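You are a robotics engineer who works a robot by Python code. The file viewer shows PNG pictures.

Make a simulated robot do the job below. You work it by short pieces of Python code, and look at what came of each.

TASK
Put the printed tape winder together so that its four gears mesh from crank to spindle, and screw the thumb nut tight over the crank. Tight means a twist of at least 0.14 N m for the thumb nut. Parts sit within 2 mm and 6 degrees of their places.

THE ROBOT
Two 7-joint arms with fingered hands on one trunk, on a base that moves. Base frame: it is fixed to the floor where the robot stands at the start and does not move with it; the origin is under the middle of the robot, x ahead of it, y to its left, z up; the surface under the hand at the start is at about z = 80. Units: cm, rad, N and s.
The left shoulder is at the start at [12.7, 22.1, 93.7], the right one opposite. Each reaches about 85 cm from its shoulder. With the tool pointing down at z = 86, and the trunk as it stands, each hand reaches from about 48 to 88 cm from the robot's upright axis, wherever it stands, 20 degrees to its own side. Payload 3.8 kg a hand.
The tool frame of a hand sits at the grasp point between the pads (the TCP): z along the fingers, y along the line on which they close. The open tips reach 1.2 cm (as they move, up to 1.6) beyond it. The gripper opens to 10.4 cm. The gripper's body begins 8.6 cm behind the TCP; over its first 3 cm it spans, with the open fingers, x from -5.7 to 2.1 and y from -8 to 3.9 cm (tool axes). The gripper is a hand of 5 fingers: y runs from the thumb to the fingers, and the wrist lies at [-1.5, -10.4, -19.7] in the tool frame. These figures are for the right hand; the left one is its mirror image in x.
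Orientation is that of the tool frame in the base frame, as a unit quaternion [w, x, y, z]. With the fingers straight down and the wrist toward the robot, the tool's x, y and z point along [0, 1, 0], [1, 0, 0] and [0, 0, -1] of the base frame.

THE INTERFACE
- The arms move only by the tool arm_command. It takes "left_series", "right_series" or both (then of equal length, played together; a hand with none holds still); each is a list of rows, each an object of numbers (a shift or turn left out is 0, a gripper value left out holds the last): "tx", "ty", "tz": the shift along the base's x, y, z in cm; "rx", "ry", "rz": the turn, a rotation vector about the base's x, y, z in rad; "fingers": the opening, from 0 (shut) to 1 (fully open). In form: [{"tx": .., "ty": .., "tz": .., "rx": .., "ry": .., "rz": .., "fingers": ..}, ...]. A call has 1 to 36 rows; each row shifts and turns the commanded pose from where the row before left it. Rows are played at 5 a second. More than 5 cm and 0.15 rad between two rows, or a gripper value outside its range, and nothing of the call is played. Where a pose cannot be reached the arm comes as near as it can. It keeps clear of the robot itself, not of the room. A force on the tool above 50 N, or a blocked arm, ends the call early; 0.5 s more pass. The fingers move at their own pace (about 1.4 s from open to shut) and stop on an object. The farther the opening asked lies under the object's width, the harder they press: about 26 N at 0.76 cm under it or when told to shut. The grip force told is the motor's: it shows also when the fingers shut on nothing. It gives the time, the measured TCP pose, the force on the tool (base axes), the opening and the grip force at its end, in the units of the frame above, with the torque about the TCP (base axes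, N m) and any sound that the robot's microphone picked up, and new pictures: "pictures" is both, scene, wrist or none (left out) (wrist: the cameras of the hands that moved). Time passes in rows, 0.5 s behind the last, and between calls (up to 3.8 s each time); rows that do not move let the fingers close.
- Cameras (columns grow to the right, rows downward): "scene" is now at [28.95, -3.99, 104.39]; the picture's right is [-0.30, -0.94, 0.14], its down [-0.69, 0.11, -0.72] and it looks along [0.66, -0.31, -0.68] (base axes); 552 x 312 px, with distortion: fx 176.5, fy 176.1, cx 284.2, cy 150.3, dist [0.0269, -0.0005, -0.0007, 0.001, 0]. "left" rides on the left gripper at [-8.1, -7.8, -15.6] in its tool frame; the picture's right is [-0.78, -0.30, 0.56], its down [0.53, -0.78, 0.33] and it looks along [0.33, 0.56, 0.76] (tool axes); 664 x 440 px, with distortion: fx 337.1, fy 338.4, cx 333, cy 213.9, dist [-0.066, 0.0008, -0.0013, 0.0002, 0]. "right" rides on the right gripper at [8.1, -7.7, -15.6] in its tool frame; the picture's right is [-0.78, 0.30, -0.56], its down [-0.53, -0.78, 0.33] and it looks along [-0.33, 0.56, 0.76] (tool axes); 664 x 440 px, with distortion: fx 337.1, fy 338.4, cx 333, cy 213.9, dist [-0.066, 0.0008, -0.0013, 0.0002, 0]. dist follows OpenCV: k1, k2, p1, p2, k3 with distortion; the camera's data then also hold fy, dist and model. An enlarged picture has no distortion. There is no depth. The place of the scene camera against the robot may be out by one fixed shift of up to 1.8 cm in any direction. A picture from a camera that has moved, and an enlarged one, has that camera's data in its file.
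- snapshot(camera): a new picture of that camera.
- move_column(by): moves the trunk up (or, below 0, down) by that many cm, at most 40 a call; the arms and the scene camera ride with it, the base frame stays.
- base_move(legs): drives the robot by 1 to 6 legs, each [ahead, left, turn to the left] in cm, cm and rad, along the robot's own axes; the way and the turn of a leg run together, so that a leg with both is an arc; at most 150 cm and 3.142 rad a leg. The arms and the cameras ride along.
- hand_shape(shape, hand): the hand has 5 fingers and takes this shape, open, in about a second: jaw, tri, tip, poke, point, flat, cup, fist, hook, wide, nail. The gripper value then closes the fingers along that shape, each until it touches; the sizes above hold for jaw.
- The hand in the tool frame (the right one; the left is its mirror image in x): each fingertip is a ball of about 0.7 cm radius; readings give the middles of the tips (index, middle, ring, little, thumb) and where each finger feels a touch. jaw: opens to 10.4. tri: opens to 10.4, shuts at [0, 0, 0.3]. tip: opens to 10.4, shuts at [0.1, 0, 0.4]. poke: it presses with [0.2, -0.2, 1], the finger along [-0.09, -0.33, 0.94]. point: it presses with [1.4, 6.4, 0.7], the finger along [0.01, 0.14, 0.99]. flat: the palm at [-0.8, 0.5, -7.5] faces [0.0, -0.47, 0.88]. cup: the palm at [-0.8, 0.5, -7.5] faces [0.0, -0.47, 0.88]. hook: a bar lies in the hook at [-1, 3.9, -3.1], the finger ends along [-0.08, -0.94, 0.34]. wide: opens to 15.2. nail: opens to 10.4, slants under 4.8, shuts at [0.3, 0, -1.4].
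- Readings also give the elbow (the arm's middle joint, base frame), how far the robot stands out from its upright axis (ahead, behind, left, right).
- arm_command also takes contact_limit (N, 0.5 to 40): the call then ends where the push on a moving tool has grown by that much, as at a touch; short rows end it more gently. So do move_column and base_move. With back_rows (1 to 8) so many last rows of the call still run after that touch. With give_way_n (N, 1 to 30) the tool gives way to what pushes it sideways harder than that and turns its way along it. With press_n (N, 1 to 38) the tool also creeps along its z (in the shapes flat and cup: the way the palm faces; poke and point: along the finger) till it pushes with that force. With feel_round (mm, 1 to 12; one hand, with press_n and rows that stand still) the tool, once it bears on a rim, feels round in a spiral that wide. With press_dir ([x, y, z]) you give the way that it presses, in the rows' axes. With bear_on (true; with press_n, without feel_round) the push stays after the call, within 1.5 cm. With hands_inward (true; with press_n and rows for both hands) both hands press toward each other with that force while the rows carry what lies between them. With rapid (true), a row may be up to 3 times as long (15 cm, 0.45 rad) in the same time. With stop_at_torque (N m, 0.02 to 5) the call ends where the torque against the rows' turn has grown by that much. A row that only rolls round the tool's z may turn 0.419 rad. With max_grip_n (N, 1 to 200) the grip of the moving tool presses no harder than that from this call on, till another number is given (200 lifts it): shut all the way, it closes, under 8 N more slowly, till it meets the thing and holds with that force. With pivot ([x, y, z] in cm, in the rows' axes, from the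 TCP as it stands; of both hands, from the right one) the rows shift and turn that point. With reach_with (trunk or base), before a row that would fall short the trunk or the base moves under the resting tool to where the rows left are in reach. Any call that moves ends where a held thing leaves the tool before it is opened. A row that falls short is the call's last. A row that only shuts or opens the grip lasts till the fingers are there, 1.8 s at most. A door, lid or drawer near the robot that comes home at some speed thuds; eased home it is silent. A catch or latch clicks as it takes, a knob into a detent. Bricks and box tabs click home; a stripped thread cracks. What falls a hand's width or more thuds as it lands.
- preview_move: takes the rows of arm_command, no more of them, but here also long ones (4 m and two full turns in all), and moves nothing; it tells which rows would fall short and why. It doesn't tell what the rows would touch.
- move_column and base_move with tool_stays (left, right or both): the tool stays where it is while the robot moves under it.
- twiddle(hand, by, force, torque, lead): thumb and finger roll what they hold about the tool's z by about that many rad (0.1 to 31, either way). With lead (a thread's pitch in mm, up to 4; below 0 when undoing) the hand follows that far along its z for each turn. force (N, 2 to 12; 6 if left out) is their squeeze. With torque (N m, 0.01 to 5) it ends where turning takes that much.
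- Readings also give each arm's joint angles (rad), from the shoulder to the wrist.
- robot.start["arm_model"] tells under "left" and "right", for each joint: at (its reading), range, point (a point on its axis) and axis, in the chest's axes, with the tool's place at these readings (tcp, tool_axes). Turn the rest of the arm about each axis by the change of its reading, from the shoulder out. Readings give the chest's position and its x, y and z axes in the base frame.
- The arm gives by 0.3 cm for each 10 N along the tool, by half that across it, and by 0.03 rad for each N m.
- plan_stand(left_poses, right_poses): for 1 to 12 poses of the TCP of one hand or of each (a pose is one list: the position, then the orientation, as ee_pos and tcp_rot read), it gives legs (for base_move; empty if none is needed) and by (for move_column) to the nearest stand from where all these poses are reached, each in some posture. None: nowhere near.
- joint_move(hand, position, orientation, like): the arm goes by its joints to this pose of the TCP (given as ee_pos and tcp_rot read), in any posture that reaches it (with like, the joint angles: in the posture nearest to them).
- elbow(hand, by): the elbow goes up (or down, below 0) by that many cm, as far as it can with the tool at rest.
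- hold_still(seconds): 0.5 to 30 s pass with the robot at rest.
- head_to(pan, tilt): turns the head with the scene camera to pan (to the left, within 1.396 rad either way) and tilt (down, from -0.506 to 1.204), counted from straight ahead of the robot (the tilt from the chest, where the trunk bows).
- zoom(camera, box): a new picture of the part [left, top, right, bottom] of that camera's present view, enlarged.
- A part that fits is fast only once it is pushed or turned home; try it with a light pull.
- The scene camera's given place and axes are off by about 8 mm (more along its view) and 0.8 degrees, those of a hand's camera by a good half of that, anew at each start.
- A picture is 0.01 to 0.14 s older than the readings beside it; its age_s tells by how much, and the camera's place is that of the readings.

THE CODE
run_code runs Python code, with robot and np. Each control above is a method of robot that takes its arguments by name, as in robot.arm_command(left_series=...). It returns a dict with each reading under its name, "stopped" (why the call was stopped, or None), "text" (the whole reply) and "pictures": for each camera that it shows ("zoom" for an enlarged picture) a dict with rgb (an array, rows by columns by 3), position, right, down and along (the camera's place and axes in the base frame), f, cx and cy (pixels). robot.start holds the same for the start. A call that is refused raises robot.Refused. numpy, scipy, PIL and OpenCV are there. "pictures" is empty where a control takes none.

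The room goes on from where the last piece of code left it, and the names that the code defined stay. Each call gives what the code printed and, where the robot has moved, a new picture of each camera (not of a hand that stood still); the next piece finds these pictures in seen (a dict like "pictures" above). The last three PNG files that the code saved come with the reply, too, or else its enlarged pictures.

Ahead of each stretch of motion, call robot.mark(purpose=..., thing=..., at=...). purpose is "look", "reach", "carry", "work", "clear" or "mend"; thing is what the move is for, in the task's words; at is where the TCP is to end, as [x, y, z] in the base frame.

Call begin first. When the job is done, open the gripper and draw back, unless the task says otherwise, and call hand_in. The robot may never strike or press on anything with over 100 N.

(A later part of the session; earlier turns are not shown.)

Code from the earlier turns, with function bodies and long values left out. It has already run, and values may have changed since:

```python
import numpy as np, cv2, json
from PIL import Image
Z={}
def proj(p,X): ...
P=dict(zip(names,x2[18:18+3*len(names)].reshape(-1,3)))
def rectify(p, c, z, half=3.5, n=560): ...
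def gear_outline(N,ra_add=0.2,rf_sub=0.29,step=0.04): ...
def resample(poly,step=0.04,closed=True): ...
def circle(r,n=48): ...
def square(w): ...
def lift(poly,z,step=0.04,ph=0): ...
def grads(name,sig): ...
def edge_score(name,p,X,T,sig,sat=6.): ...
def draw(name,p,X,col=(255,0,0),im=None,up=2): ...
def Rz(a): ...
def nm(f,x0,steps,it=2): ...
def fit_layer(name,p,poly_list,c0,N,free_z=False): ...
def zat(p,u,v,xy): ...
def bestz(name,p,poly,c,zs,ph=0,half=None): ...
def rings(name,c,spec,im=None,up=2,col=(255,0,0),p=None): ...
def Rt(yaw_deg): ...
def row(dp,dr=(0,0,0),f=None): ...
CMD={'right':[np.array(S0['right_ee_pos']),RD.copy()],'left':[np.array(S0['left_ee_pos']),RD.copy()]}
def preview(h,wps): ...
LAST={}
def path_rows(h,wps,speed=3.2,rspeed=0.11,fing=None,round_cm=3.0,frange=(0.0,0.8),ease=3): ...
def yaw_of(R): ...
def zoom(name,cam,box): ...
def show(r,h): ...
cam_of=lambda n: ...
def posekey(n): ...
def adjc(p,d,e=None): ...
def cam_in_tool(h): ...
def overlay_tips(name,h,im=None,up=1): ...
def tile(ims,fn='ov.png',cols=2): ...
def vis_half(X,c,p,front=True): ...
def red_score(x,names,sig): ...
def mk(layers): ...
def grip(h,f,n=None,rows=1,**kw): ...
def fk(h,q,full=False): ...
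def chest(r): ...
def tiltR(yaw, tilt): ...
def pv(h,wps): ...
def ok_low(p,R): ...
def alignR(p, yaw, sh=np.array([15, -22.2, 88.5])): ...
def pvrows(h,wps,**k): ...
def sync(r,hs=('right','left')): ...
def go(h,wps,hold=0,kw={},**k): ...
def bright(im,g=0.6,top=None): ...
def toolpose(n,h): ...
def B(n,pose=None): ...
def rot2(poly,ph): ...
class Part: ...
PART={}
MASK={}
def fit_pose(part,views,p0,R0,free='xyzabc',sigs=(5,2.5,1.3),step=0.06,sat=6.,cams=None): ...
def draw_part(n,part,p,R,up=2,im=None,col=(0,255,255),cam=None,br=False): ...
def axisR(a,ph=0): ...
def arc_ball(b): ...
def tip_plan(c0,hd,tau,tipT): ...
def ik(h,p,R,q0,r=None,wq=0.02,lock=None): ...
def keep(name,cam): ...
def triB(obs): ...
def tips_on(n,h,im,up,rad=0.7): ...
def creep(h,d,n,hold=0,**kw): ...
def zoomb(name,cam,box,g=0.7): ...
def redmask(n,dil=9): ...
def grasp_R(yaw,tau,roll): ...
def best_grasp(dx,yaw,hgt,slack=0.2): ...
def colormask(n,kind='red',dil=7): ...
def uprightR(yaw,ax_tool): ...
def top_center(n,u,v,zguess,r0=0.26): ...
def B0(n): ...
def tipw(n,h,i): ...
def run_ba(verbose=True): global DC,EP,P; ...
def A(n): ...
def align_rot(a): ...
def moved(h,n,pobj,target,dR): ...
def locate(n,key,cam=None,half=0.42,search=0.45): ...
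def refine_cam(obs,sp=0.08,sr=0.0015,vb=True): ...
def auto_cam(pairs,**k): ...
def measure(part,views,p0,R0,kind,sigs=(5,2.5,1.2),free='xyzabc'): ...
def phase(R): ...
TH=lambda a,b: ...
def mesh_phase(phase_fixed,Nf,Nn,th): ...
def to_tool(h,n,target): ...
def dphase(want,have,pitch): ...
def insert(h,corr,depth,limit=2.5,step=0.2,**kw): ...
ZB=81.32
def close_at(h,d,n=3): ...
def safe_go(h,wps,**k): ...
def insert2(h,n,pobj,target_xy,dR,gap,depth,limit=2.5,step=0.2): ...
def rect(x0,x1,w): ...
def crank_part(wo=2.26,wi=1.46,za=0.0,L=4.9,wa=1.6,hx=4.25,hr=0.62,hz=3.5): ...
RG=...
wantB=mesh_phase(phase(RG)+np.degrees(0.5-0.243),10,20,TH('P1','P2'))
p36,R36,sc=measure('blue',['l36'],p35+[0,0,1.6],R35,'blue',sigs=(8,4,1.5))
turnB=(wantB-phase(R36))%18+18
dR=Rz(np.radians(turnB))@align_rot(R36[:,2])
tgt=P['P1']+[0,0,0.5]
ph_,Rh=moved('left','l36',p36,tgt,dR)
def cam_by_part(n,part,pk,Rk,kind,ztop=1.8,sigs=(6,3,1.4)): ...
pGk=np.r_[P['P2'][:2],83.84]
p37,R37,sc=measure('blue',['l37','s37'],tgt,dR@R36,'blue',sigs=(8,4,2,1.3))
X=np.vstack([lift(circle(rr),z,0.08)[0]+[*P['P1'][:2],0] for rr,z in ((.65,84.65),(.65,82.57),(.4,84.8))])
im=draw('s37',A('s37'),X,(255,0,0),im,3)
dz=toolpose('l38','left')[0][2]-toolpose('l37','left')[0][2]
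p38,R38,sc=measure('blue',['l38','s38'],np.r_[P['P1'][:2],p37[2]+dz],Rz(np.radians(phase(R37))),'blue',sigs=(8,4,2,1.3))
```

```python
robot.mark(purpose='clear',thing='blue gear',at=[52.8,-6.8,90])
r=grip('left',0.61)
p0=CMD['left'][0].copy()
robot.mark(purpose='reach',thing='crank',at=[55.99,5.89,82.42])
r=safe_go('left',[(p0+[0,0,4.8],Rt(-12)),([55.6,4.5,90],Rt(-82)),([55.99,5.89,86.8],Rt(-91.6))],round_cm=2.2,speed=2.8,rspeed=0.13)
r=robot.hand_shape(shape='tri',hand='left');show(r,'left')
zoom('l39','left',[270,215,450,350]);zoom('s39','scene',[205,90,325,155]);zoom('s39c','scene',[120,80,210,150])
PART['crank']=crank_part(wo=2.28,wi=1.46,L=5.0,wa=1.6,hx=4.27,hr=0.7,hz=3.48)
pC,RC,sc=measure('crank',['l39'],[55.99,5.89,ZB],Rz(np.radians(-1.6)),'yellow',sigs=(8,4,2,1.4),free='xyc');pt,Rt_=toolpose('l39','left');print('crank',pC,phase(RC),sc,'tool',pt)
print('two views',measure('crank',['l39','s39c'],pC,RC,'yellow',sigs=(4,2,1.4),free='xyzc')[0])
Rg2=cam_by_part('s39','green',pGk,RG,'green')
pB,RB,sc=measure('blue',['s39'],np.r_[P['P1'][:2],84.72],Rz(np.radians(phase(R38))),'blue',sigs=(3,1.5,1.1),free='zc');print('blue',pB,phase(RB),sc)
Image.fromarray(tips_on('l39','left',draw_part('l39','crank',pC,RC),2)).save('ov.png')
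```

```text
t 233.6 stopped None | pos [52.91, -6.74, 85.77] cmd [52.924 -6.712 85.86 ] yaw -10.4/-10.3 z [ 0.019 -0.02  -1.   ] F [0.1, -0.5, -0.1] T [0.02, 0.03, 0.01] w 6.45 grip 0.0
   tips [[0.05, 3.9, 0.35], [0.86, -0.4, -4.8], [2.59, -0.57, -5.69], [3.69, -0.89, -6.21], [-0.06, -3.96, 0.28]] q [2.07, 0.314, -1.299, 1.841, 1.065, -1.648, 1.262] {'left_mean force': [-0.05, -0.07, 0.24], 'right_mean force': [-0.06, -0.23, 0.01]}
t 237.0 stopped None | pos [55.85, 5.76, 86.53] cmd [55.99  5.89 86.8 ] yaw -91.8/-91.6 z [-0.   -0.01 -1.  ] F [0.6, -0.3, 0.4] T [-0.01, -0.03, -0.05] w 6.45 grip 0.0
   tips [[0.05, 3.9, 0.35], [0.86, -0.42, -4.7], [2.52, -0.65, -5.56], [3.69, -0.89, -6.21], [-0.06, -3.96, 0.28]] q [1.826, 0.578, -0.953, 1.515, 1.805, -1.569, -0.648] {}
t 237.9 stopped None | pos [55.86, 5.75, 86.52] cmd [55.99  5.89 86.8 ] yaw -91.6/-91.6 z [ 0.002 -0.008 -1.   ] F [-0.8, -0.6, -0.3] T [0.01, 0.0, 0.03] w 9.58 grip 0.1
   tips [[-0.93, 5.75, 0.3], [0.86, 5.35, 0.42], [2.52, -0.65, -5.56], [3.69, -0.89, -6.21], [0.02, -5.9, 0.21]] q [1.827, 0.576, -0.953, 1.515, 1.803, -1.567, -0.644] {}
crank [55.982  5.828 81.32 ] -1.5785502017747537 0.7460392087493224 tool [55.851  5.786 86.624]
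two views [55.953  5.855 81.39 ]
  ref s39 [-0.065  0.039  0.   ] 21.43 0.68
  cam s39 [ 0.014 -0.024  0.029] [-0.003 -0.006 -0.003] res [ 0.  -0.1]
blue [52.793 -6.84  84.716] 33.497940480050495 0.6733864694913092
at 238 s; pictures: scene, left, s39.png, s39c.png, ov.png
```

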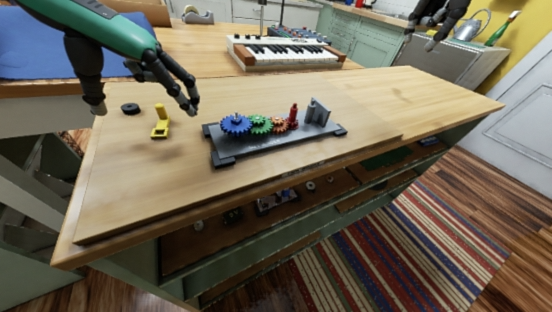

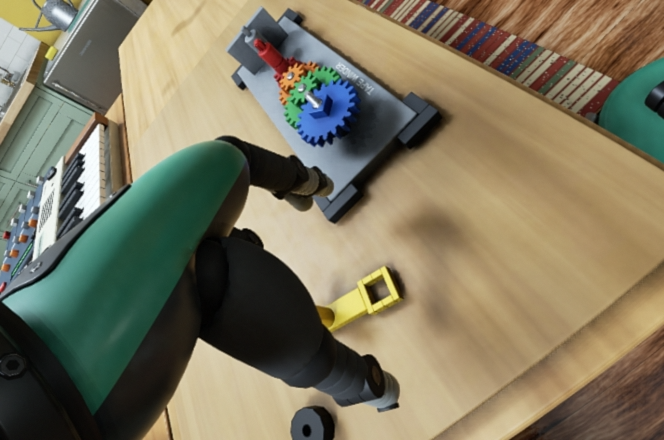

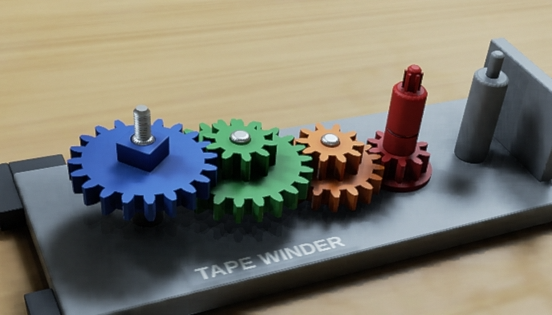

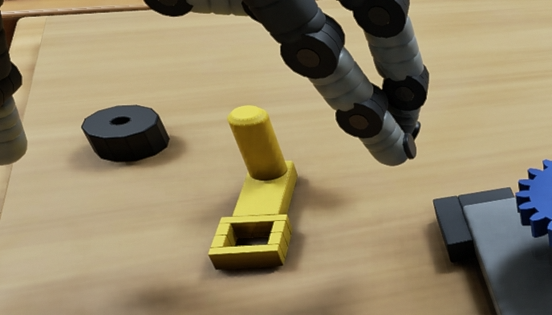

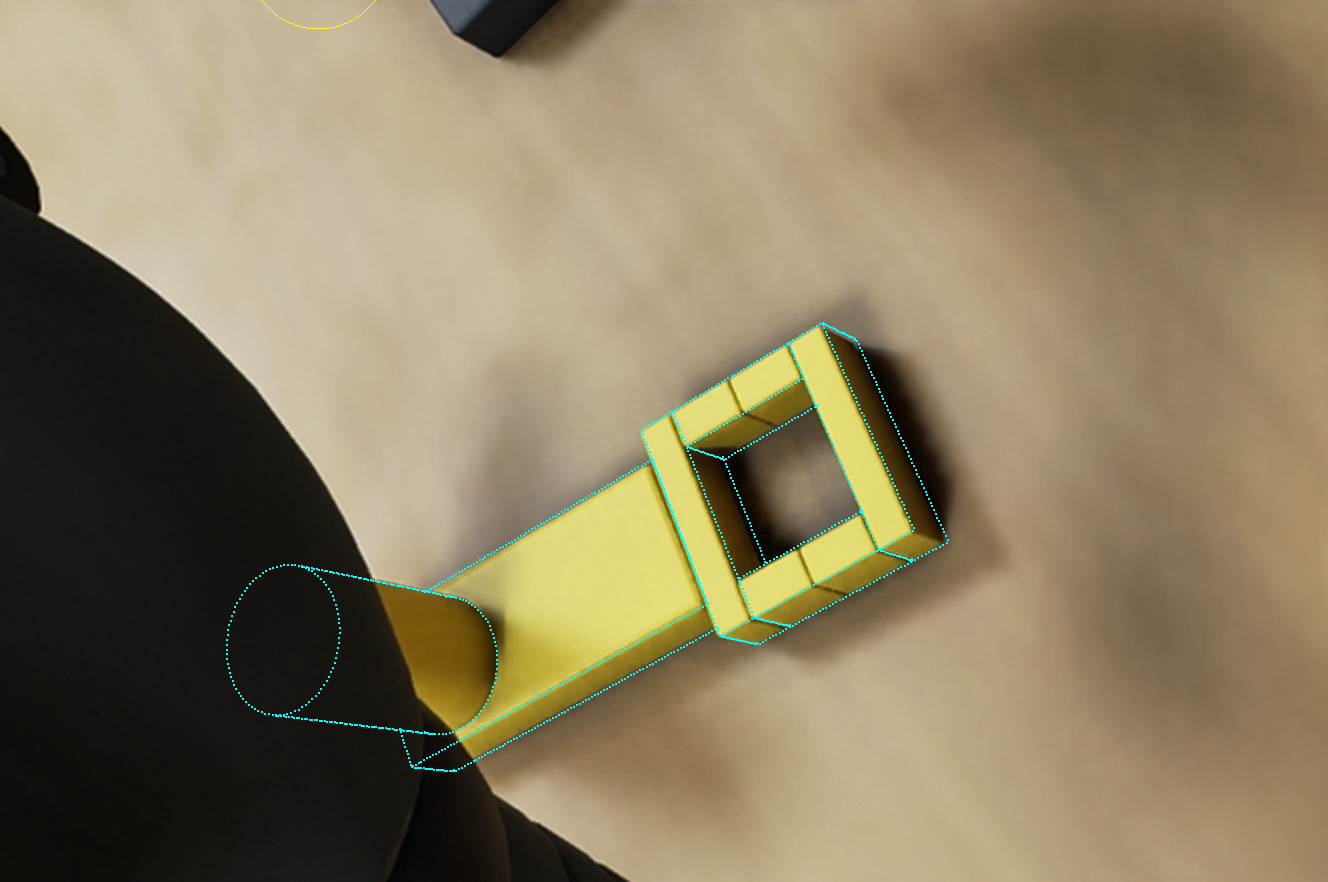

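```python
gC=to_tool('left','l39',[55.97,5.85-0.05,82.42]);RgC=tiltR(-91.45,-0.9)
r=go('left',[(gC+[0,0,0.4],RgC)],speed=0.9,fing=0.32,frange=(0,1))
r=creep('left',[0,0,-0.45],5,hold=1,contact_limit=1.5)
zoom('l40','left',[275,215,425,340]);zoom('s40c','scene',[120,95,200,150])
p40,R40,sc=measure('crank',['l40','s40c'],pC,RC,'yellow',sigs=(8,4,1.5),free='xyzc');pt,Rt_=toolpose('l40','left');print(p40,phase(R40),sc,'in tool',Rt_.T@(p40-pt))
p40,R40,sc=measure('crank',['l40'],p40,R40,'yellow',sigs=(4,1.5),free='xyzc');print(p40,phase(R40),sc,'in tool',Rt_.T@(p40-pt))
tile([tips_on('l40','left',draw_part('l40','crank',p40,R40),2)[:, 200:1100],tips_on('s40c','left',draw_part('s40c','crank',p40,R40),2)[:,200:900]])
```

```text
t 240.1 stopped None | pos [55.87, 5.84, 82.86] cmd [56.109  5.904 82.996] yaw -91.6/-91.5 z [-0.002 -0.014 -1.   ] F [-0.5, 0.7, 0.5] T [0.0, -0.03, 0.01] w 3.41 grip 0.0
   tips [[-0.91, 2.44, 0.35], [0.9, 2.47, 0.38], [2.52, -0.66, -5.5], [3.52, -0.82, -6.18], [0.0, -2.5, 0.32]] q [1.763, 0.616, -0.984, 1.562, 1.792, -1.501, -0.675] {}
t 241.5 stopped None | pos [55.92, 5.8, 82.39] cmd [56.109  5.904 82.546] yaw -91.6/-91.5 z [-0.002 -0.014 -1.   ] F [0.2, 0.6, -0.5] T [0.02, 0.0, -0.03] w 3.38 grip 0.2
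   tips [[-0.91, 2.44, 0.35], [0.9, 2.47, 0.38], [2.52, -0.66, -5.5], [3.52, -0.82, -6.18], [0.0, -2.5, 0.32]] q [1.756, 0.616, -0.986, 1.56, 1.787, -1.496, -0.681] {}
[55.912  5.831 81.424] -1.1965116567343288 0.6846440777781332 in tool [ 0.042 -0.07   1.015]
[56.04   5.676 81.104] -1.7560255120313302 0.745476527524971 in tool [0.175 0.077 1.338]
at 242 s; pictures: scene, left, l40.png, s40c.png, ov.png
```

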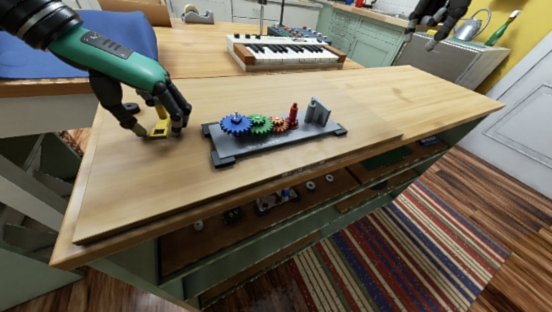

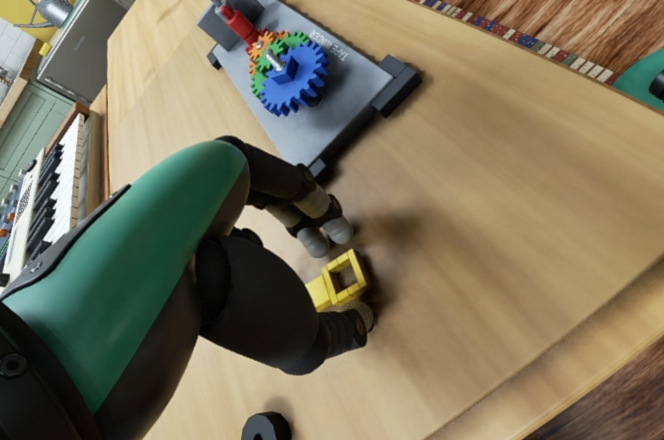

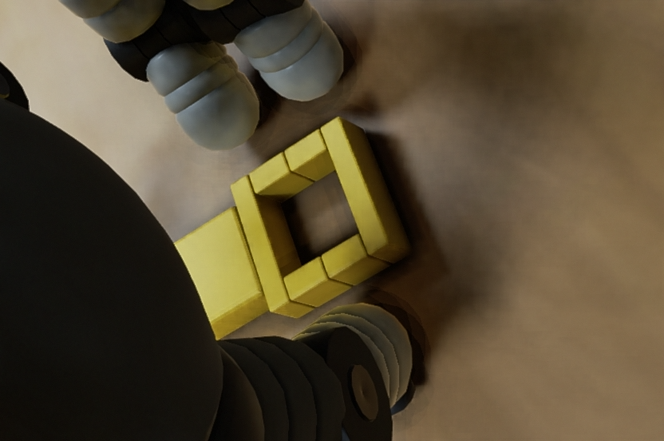

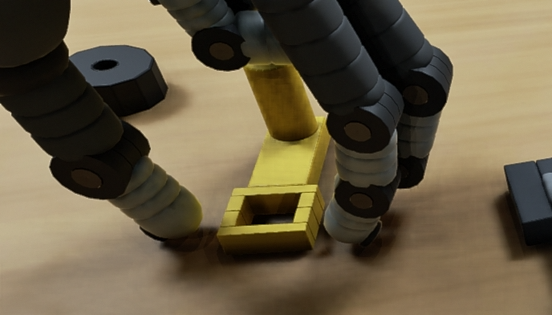

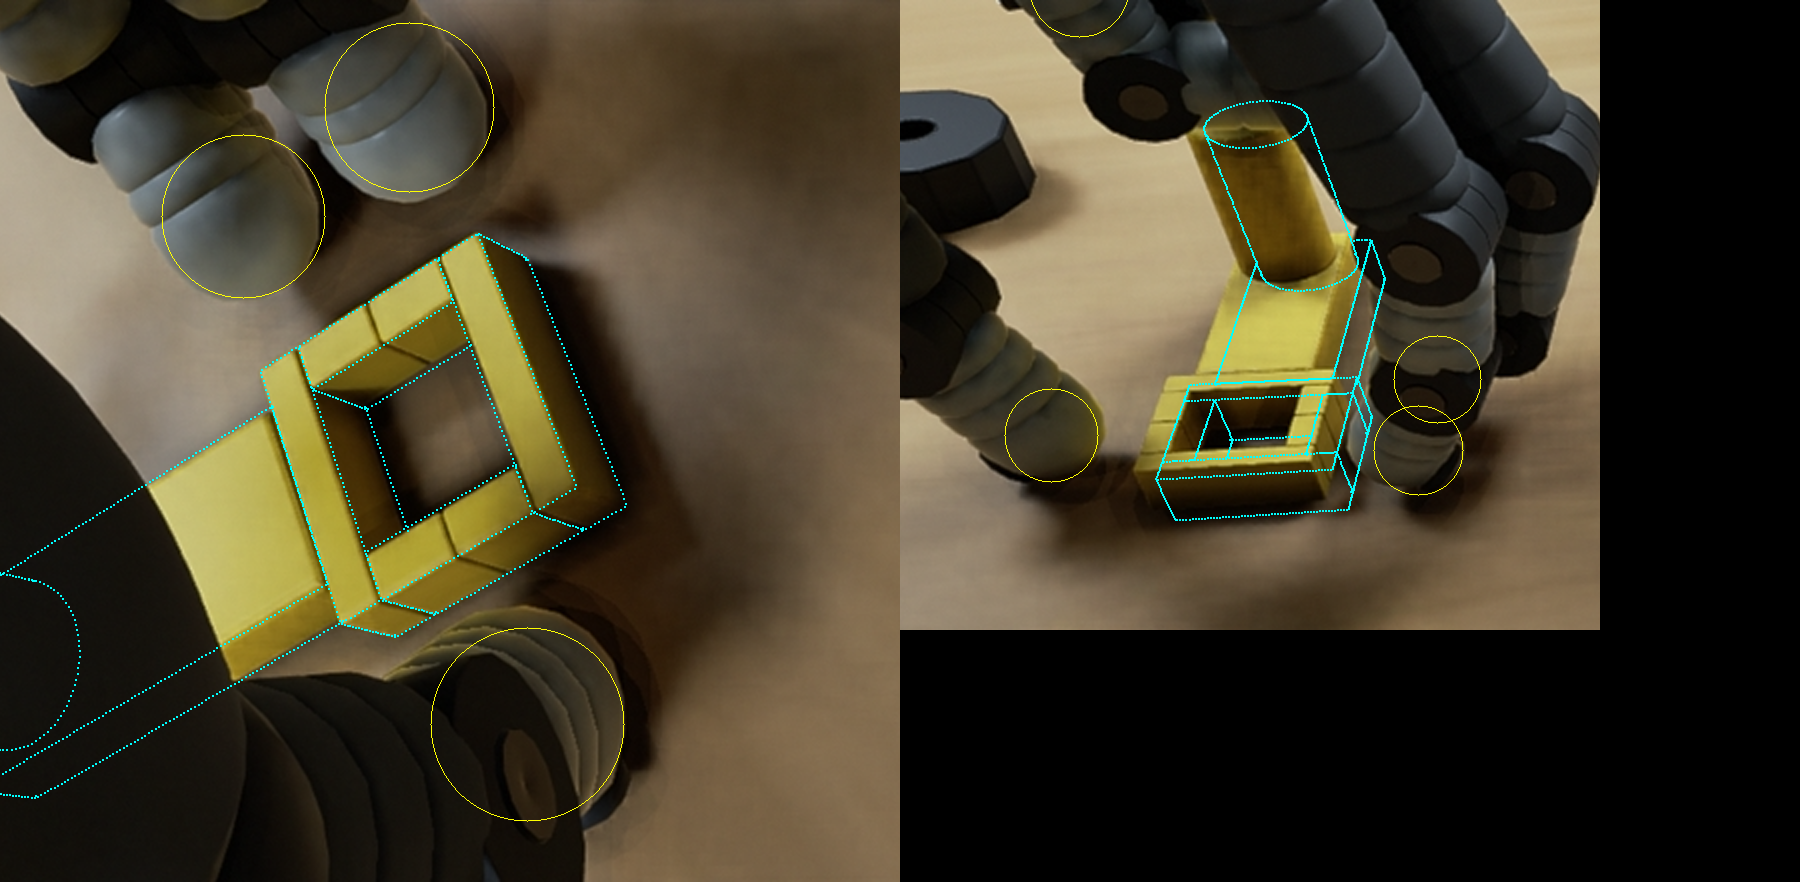

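```python
PART['crank']=crank_part(wo=2.25,wi=1.445,L=5.0,wa=1.58,hx=4.27,hr=0.7,hz=3.48)
r=close_at('left',[0.04,0,-0.02])
zoom('l41','left',[275,215,425,340])
p41,R41,sc=measure('crank',['l41'],[55.96,5.8,ZB],R40,'yellow',sigs=(8,4,1.5));pt,Rt_=toolpose('l41','left');print(p41,phase(R41),R41[:,2],sc,'in tool',Rt_.T@(p41-pt))
robot.mark(purpose='carry',thing='crank',at=[52.79,-6.84,86.6])
r=go('left',[(CMD['left'][0]+[0,0,1.6],None)],speed=0.8)
zoom('l42','left',[275,215,425,340]);zoom('s42c','scene',[120,85,200,145])
p42,R42,sc=measure('crank',['l42'],p41+[0,0,1.6],R41,'yellow',sigs=(8,4,1.5));pt,Rt_=toolpose('l42','left');print(p42,phase(R42),R42[:,2],sc,'in tool',Rt_.T@(p42-pt))
tile([tips_on('l42','left',draw_part('l42','crank',p42,R42),2)[:, 200:1100],tips_on('s42c','left',draw_part('s42c','crank',p42,R42),2)[:,200:900]])
```

```text
t 243.3 stopped None | pos [56.07, 5.73, 82.4] cmd [56.149  5.904 82.526] yaw -91.6/-91.5 z [-0.002 -0.014 -1.   ] F [-0.3, 0.3, 0.7] T [0.04, 0.03, 0.0] w 1.78 grip 3.0
   tips [[-0.87, 1.41, 0.43], [0.9, 1.61, 0.38], [2.45, -0.7, -5.98], [3.69, -0.78, -6.65], [0.02, -1.88, 0.3]] q [1.758, 0.611, -0.988, 1.553, 1.785, -1.497, -0.682] {'left_mean force': [-0.15, 0.23, 1.66], 'left_touch': [[-0.72, 0.87, 0.55], [0.92, 1.02, 0.47], None, None, [-0.14, -1.47, 0.58]], 'right_mean force': [0.09, -0.03, -0.16]}
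[55.49   6.277 82.267] -0.17008157280995564 [ 0.04  -0.161  0.986] 0.6504746966490732 in tool [-0.532 -0.522  0.155]
t 244.6 stopped None | pos [56.07, 5.77, 84.09] cmd [56.149  5.904 84.126] yaw -91.6/-91.5 z [-0.002 -0.016 -1.   ] F [0.7, 0.5, -1.1] T [-0.01, 0.01, -0.04] w 1.73 grip 3.2
   tips [[-0.71, 1.17, 0.35], [0.93, 1.47, 0.31], [2.5, -0.61, -6.11], [3.7, -0.76, -6.62], [-0.09, -1.55, 0.13]] q [1.782, 0.602, -0.972, 1.541, 1.798, -1.522, -0.67] {}
[55.518  6.191 83.707] -7.763042637223067 [-0.155 -0.117  0.981] 0.5319516408592295 in tool [-0.545 -0.417  0.382]
at 245 s; pictures: scene, left, l42.png, s42c.png, ov.png
```

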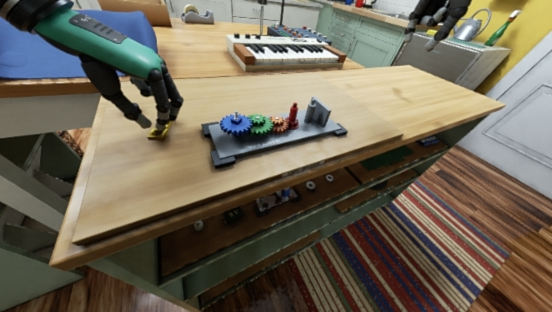

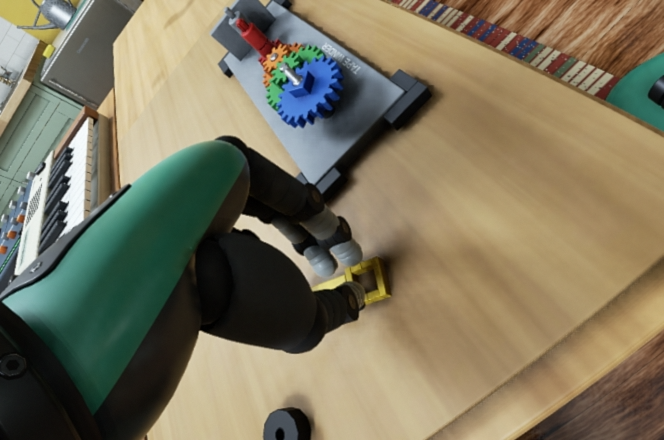

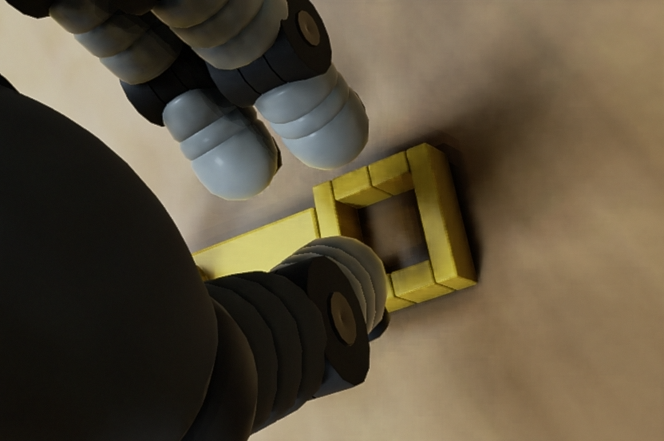

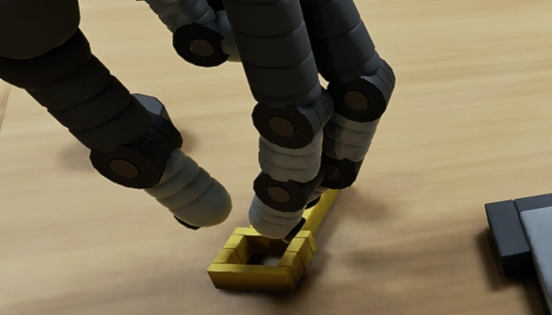

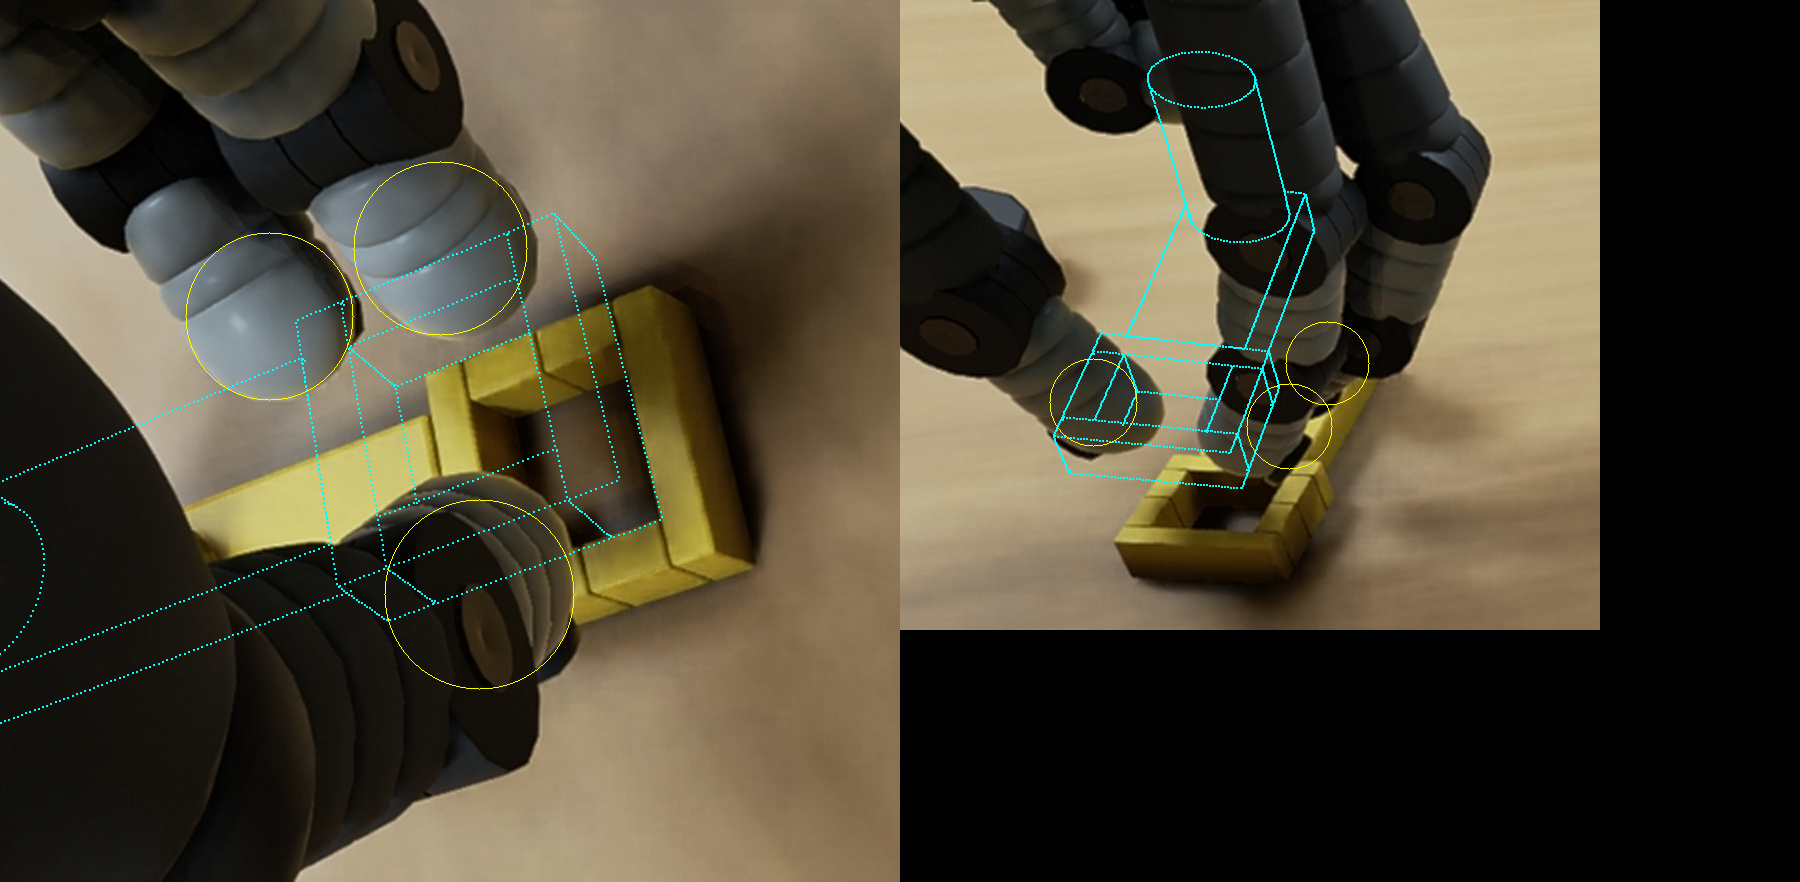

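```python
zoom('l43','left',[275,215,425,340]);zoom('s43c','scene',[120,95,200,150])
best=max((measure('crank',['l43'],[x_,y_,ZB],Rz(np.radians(a_)),'yellow',sigs=(8,4,2),free='xyc') for x_,y_,a_ in ((56.0,5.7,-8),(55.8,5.6,-10),(56.1,5.9,-6))),key=lambda t:t[2])
pC,RC,sc=measure('crank',['l43'],best[0],best[1],'yellow',sigs=(2,1.4),free='xyc');print(pC,phase(RC),sc)
p_,R_,sc=measure('crank',['l43','s43c'],pC,RC,'yellow',sigs=(3,1.4));print(p_,phase(R_),R_[:,2],sc)
tile([Z['l41']['rgb'],draw_part('l43','crank',pC,RC,up=1),draw_part('s43c','crank',pC,RC,up=1)])
```

```text
[55.535  5.905 81.32 ] 3.8260758206951393 0.47712407200879287
[55.548  5.897 81.29 ] 3.7308333014369146 [-0.012  0.022  1.   ] 0.5155635006660932
at 245 s; pictures: l43.png, s43c.png, ov.png
```

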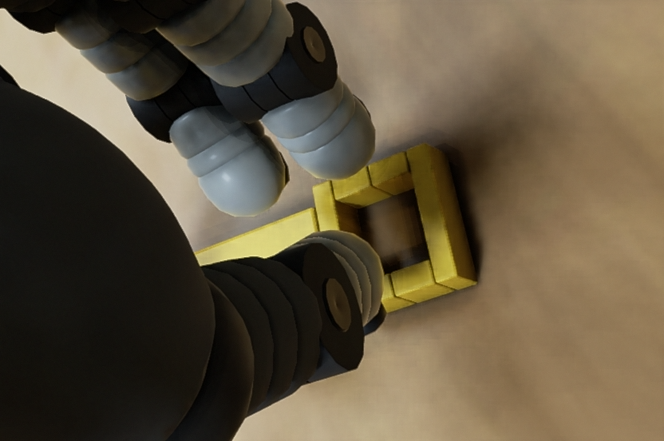

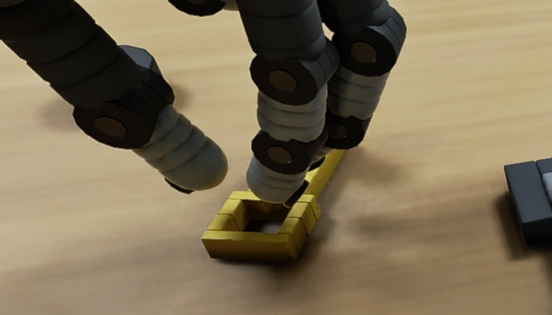

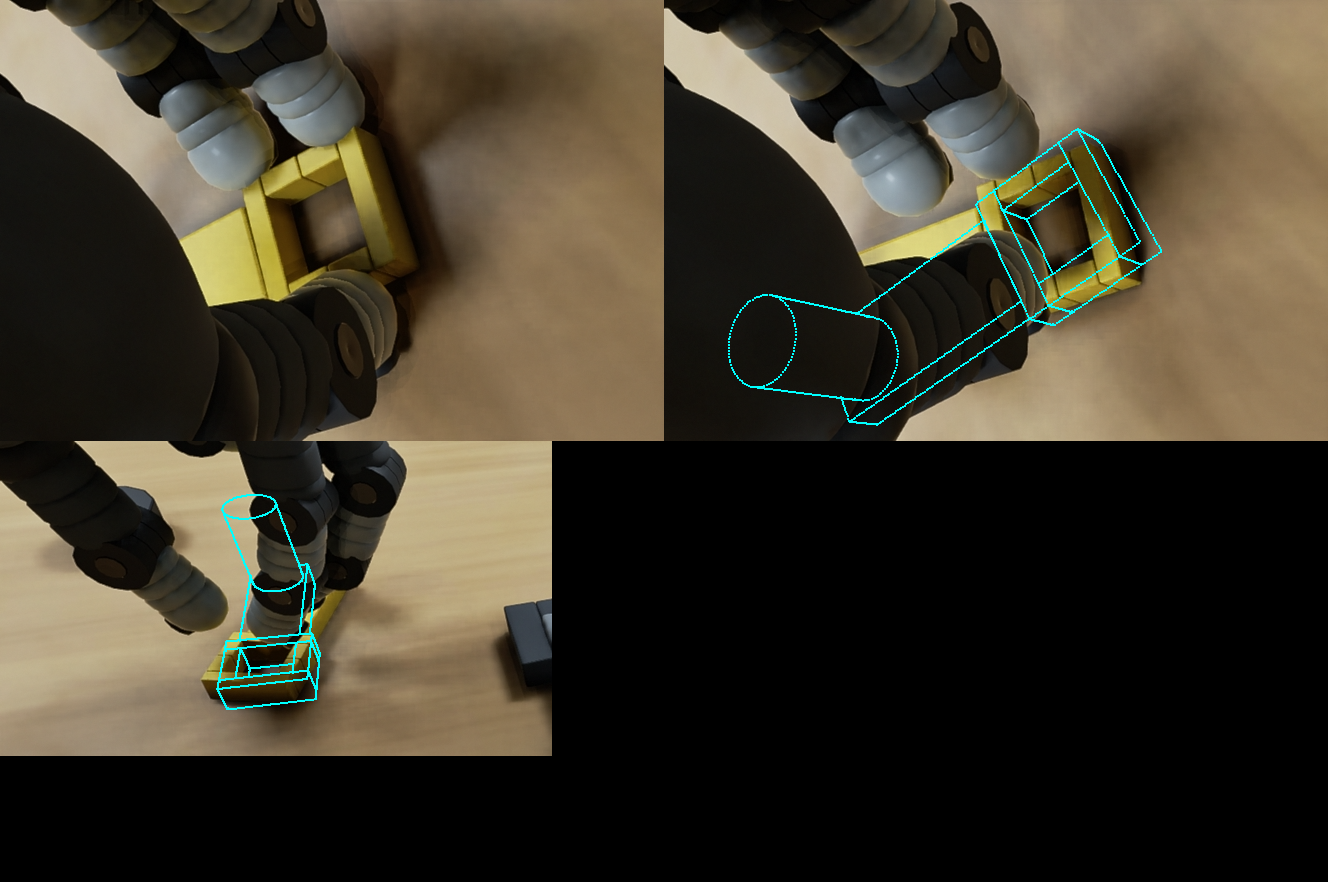

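```python
import inspect
print(LAST['any']['text'])
zoom('l44','left',[215,150,475,410])
zoom('s44','scene',[120,85,200,150])
```

```text
clock: 244.6
left_ee_pos: [56.07, 5.77, 84.09]
left_tcp_rot: [0.008, 1.0, -0.014, -0.001]
left_wrist_force: [0.7, 0.5, -1.1]
left_ft_torque: [-0.01, 0.01, -0.04]
left_gripper_width: 1.73
left_grip_force: 3.2
left_shape: tri
left_fingertips: [[-0.71, 1.17, 0.35], [0.93, 1.47, 0.31], [2.5, -0.61, -6.11], [3.7, -0.76, -6.62], [-0.09, -1.55, 0.13]]
left_joint angles: [1.782, 0.602, -0.972, 1.541, 1.798, -1.522, -0.67]
left_elbow: [35.69, 36.67, 89.82]
right_ee_pos: [60.01, -45.84, 98.13]
right_tcp_rot: [0.0, 0.708, 0.706, -0.002]
right_wrist_force: [-0.2, 0.2, -0.4]
right_ft_torque: [0.02, -0.01, -0.01]
right_gripper_width: 3.96
right_grip_force: 0.0
right_shape: tip
right_fingertips: [[0.07, 2.87, 0.32], [-0.87, -0.37, -4.73], [-2.53, -0.7, -5.54], [-3.76, -0.8, -6.21], [0.03, -2.82, 0.32]]
right_joint angles: [-0.609, 1.932, 1.606, 1.332, 1.545, -1.494, 0.124]
right_elbow: [21.67, -48.21, 100.56]
left joints allow a turn about the tool's z of: [1.571, -4.014]
trunk travel left (down, up): [-4.9, 40.7]
robot x, y, heading: [-1.83, -0.29, 0.001]
stands out: [67.3, 33.6, 44.6, 53.7]
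chest position: [6.83, 0.03, 95.14]
chest axes: [[0.909, 0.0001, -0.4169], [0.0, 1.0, 0.0001], [0.4169, 0.0, 0.909]]
head pan, tilt: [-0.339, 0.351]
at 245 s; pictures: l44.png, s44.png
```

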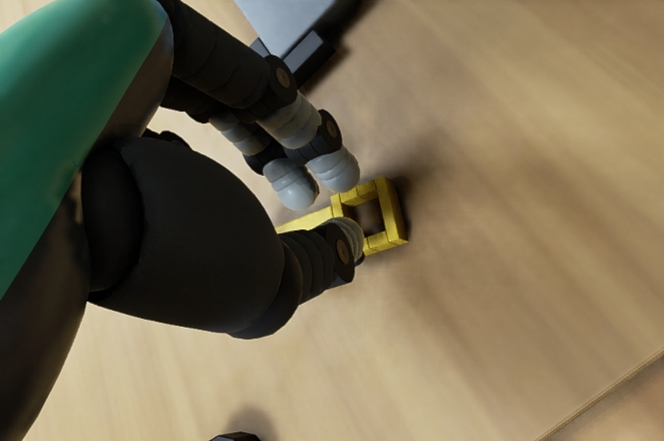

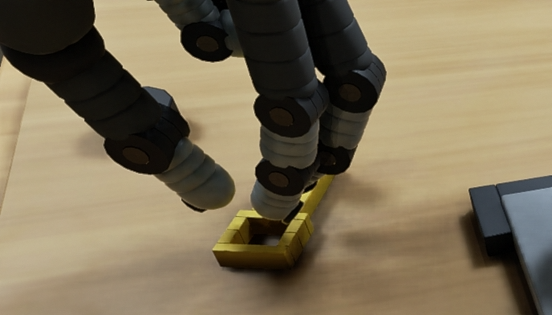

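```python
zoom('l44b','left',[310,235,400,305]);zoom('s44b','scene',[140,110,180,145])
print(pC,phase(RC))
best=[]
for a in (-5,-10,-15,-20,-25):
  for dx,dy in ((0,0),(0.15,0),(-0.15,0),(0,0.15),(0,-0.15)):
    p,R,sc=measure('crank',['l44b','s44b'],[56.0+dx,5.9+dy,81.32],Rz(np.radians(a)),'yellow',free='xyc',sigs=(7,3.5,1.5))
    best.append((sc,p,phase(R)))
best.sort(key=lambda t:-t[0])
for b in best[:8]: print(b)
sc,p,a=best[0];R=Rz(np.radians(a))
tile([draw_part(n,'crank',p,R,up=1,cam=A(n)) for n in ('l44b','s44b','l44','s44')])
```

```text
[55.535  5.905 81.32 ] 3.8260758206951393
(np.float64(0.5207092541454932), array([55.706,  5.946, 81.32 ]), np.float64(-10.780273720006624))
(np.float64(0.5087811242958108), array([55.705,  5.946, 81.32 ]), np.float64(-10.775797618366457))
(np.float64(0.49212790301810305), array([55.705,  6.004, 81.32 ]), np.float64(-9.148973127704492))
(np.float64(0.46496774399632446), array([56.088,  5.868, 81.32 ]), np.float64(-10.671774274157109))
(np.float64(0.46401038554569335), array([56.091,  5.874, 81.32 ]), np.float64(-10.189350252864413))
(np.float64(0.4631780007478909), array([56.092,  5.868, 81.32 ]), np.float64(-10.684832148297426))
(np.float64(0.4605613069348892), array([56.084,  5.863, 81.32 ]), np.float64(-11.244661980725349))
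(np.float64(0.46011333495769435), array([55.64 ,  6.008, 81.32 ]), np.float64(-3.2983006098467964))
at 245 s; pictures: l44b.png, s44b.png, ov.png
```

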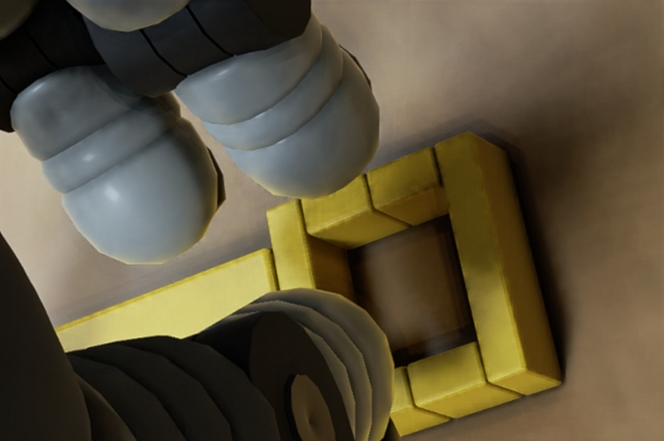

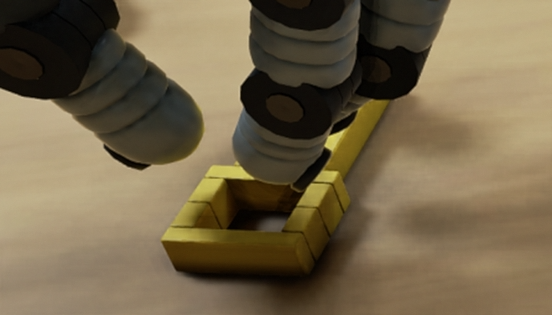

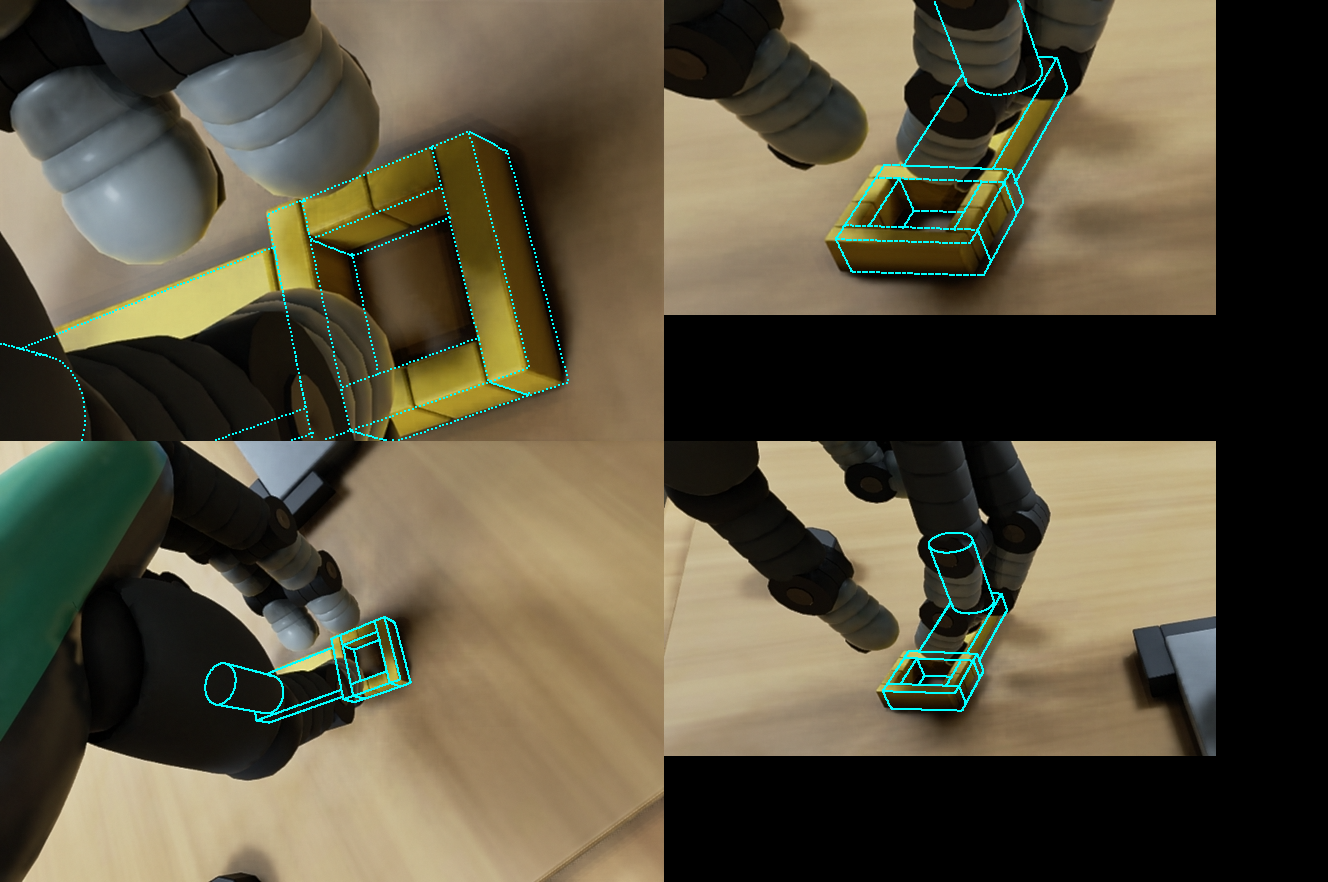

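```python
p,R,sc=measure('crank',['l44b'],[55.706,5.946,81.32],Rz(np.radians(-10.8)),'yellow',free='xyc',sigs=(3,1.5))
pC,RC=p,R;print(pC,phase(RC),sc)
pH=pC+RC@np.array([4.27,0,0]);print('handle',pH)
h='left';sync(LAST['any'],(h,))
yaw=-91.5;Rg=Rt(yaw)
tgt=np.r_[pH[:2],84.05]-Rg@np.array([0.05,-0.05,0])
tc=to_tool(h,'l44b',tgt);print(tc,CMD[h][0])
mid=CMD[h][0]+np.array([0.9,-0.55,0.05])
print(pvrows(h,[(mid,Rg),(tc,Rg)],speed=1.3,fing=0.33))
rows,_,_=path_rows(h,[(mid,Rg),(tc,Rg)],speed=1.3,fing=0.33)
for r_ in rows: print({k:round(v,3) for k,v in r_.items()})
robot.mark(purpose='mend',thing='crank',at=[float(x) for x in tc])
r=safe_go(h,[(mid,Rg),(tc,Rg)],speed=1.3,fing=0.33,kw=dict(contact_limit=4))
print(r['text'][:400])
```

```text
[55.706  5.938 81.32 ] -11.30697160178474 0.5827880360081993
handle [59.893  5.101 81.32 ]
[59.86   5.057 84.044] [56.07  5.77 84.09]
(6, 'every row is in reach')
{'tx': 0.279, 'ty': -0.171, 'tz': 0.016, 'rx': 0.005, 'ry': -0.001, 'rz': 0.001, 'fingers': 0.33}
{'tx': 0.579, 'ty': -0.303, 'tz': 0.024, 'rx': 0.009, 'ry': -0.001, 'rz': 0.001, 'fingers': 0.33}
{'tx': 0.97, 'ty': -0.129, 'tz': -0.02, 'rx': 0.002, 'ry': -0.0, 'rz': 0.0, 'fingers': 0.33}
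{'tx': 0.981, 'ty': -0.055, 'tz': -0.032, 'rx': 0.0, 'ry': 0.0, 'rz': 0.0, 'fingers': 0.33}
{'tx': 0.654, 'ty': -0.037, 'tz': -0.022, 'rx': 0.0, 'ry': 0.0, 'rz': 0.0, 'fingers': 0.33}
{'tx': 0.327, 'ty': -0.018, 'tz': -0.011, 'rx': 0.0, 'ry': 0.0, 'rz': 0.0, 'fingers': 0.33}
t 247.2 stopped None | pos [59.77, 5.17, 83.95] cmd [59.86   5.057 84.044] yaw -91.6/-91.5 z [-0.    -0.008 -1.   ] F [0.2, -0.1, -0.2] T [0.0, 0.01, -0.03] w 3.14 grip 0.1
   tips [[-0.91, 2.47, 0.46], [0.85, 2.36, 0.38], [2.5, -0.65, -5.6], [3.61, -0.71, -6.23], [-0.02, -2.5, 0.28]] q [1.827, 0.489, -0.991, 1.33, 1.763, -1.55, -0.764] {}
clock: 247.2
left_ee_pos: [59.77, 5.17, 83.95]
left_tcp_rot: [0.004, 1.0, -0.014, 0.0]
left_wrist_force: [0.2, -0.1, -0.2]
left_ft_torque: [0.0, 0.01, -0.03]
left_gripper_width: 3.14
left_grip_force: 0.1
left_shape: tri
left_fingertips: [[-0.91, 2.47, 0.46], [0.85, 2.36, 0.38], [2.5, -0.65, -5.6], [3.61, -0.71, -6.23], [-0.02, -2.5, 0.28]]
left_joint angles: [1.827, 0.489, -0.991, 1.33, 1.763, -1.
at 247 s; pictures: scene, left
```

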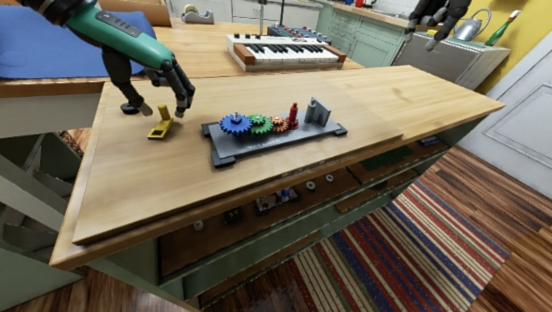

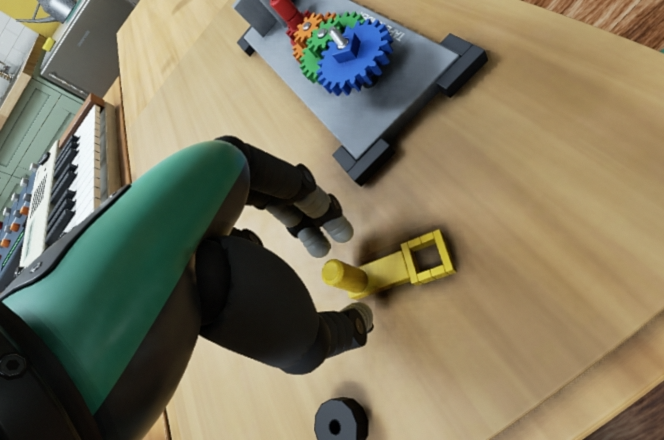

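```python
zoom('l45','left',[290,190,470,350]);zoom('s45','scene',[130,90,200,145]);zoom('l45g','left',[280,5,410,100]);zoom('l45n','left',[300,385,384,440])
p,R,sc=measure('crank',['l45'],pC,RC,'yellow',free='xyc',sigs=(6,3,1.4));print(p,phase(R),sc)
pt,Rt_=toolpose('l45','left');pH=p+R@np.array([4.27,0,2.4]);print('handle in tool',Rt_.T@(pH-pt),'tool',pt)
pC,RC=p,R
p2,R2,sc=measure('crank',['s45'],pC,RC,'yellow',free='xyc',sigs=(6,3,1.4));print(p2,phase(R2),sc)
tile([tips_on('l45','left',draw_part('l45','crank',p,R,up=1,cam=A('l45')),1),draw_part('s45','crank',p2,R2,up=1,cam=A('s45')),draw_part('l45g','blue',pB,RB,up=1,cam=A('l45g')),Z['l45n']['rgb']])
```

```text
[55.653  5.983 81.32 ] -11.810095874872902 0.7121125275246861
handle in tool [ 0.038 -0.035  0.247] tool [59.794  5.077 83.967]
[55.634  6.11  81.32 ] -11.683914692042315 0.7125513275206147
at 247 s; pictures: l45g.png, l45n.png, ov.png
```

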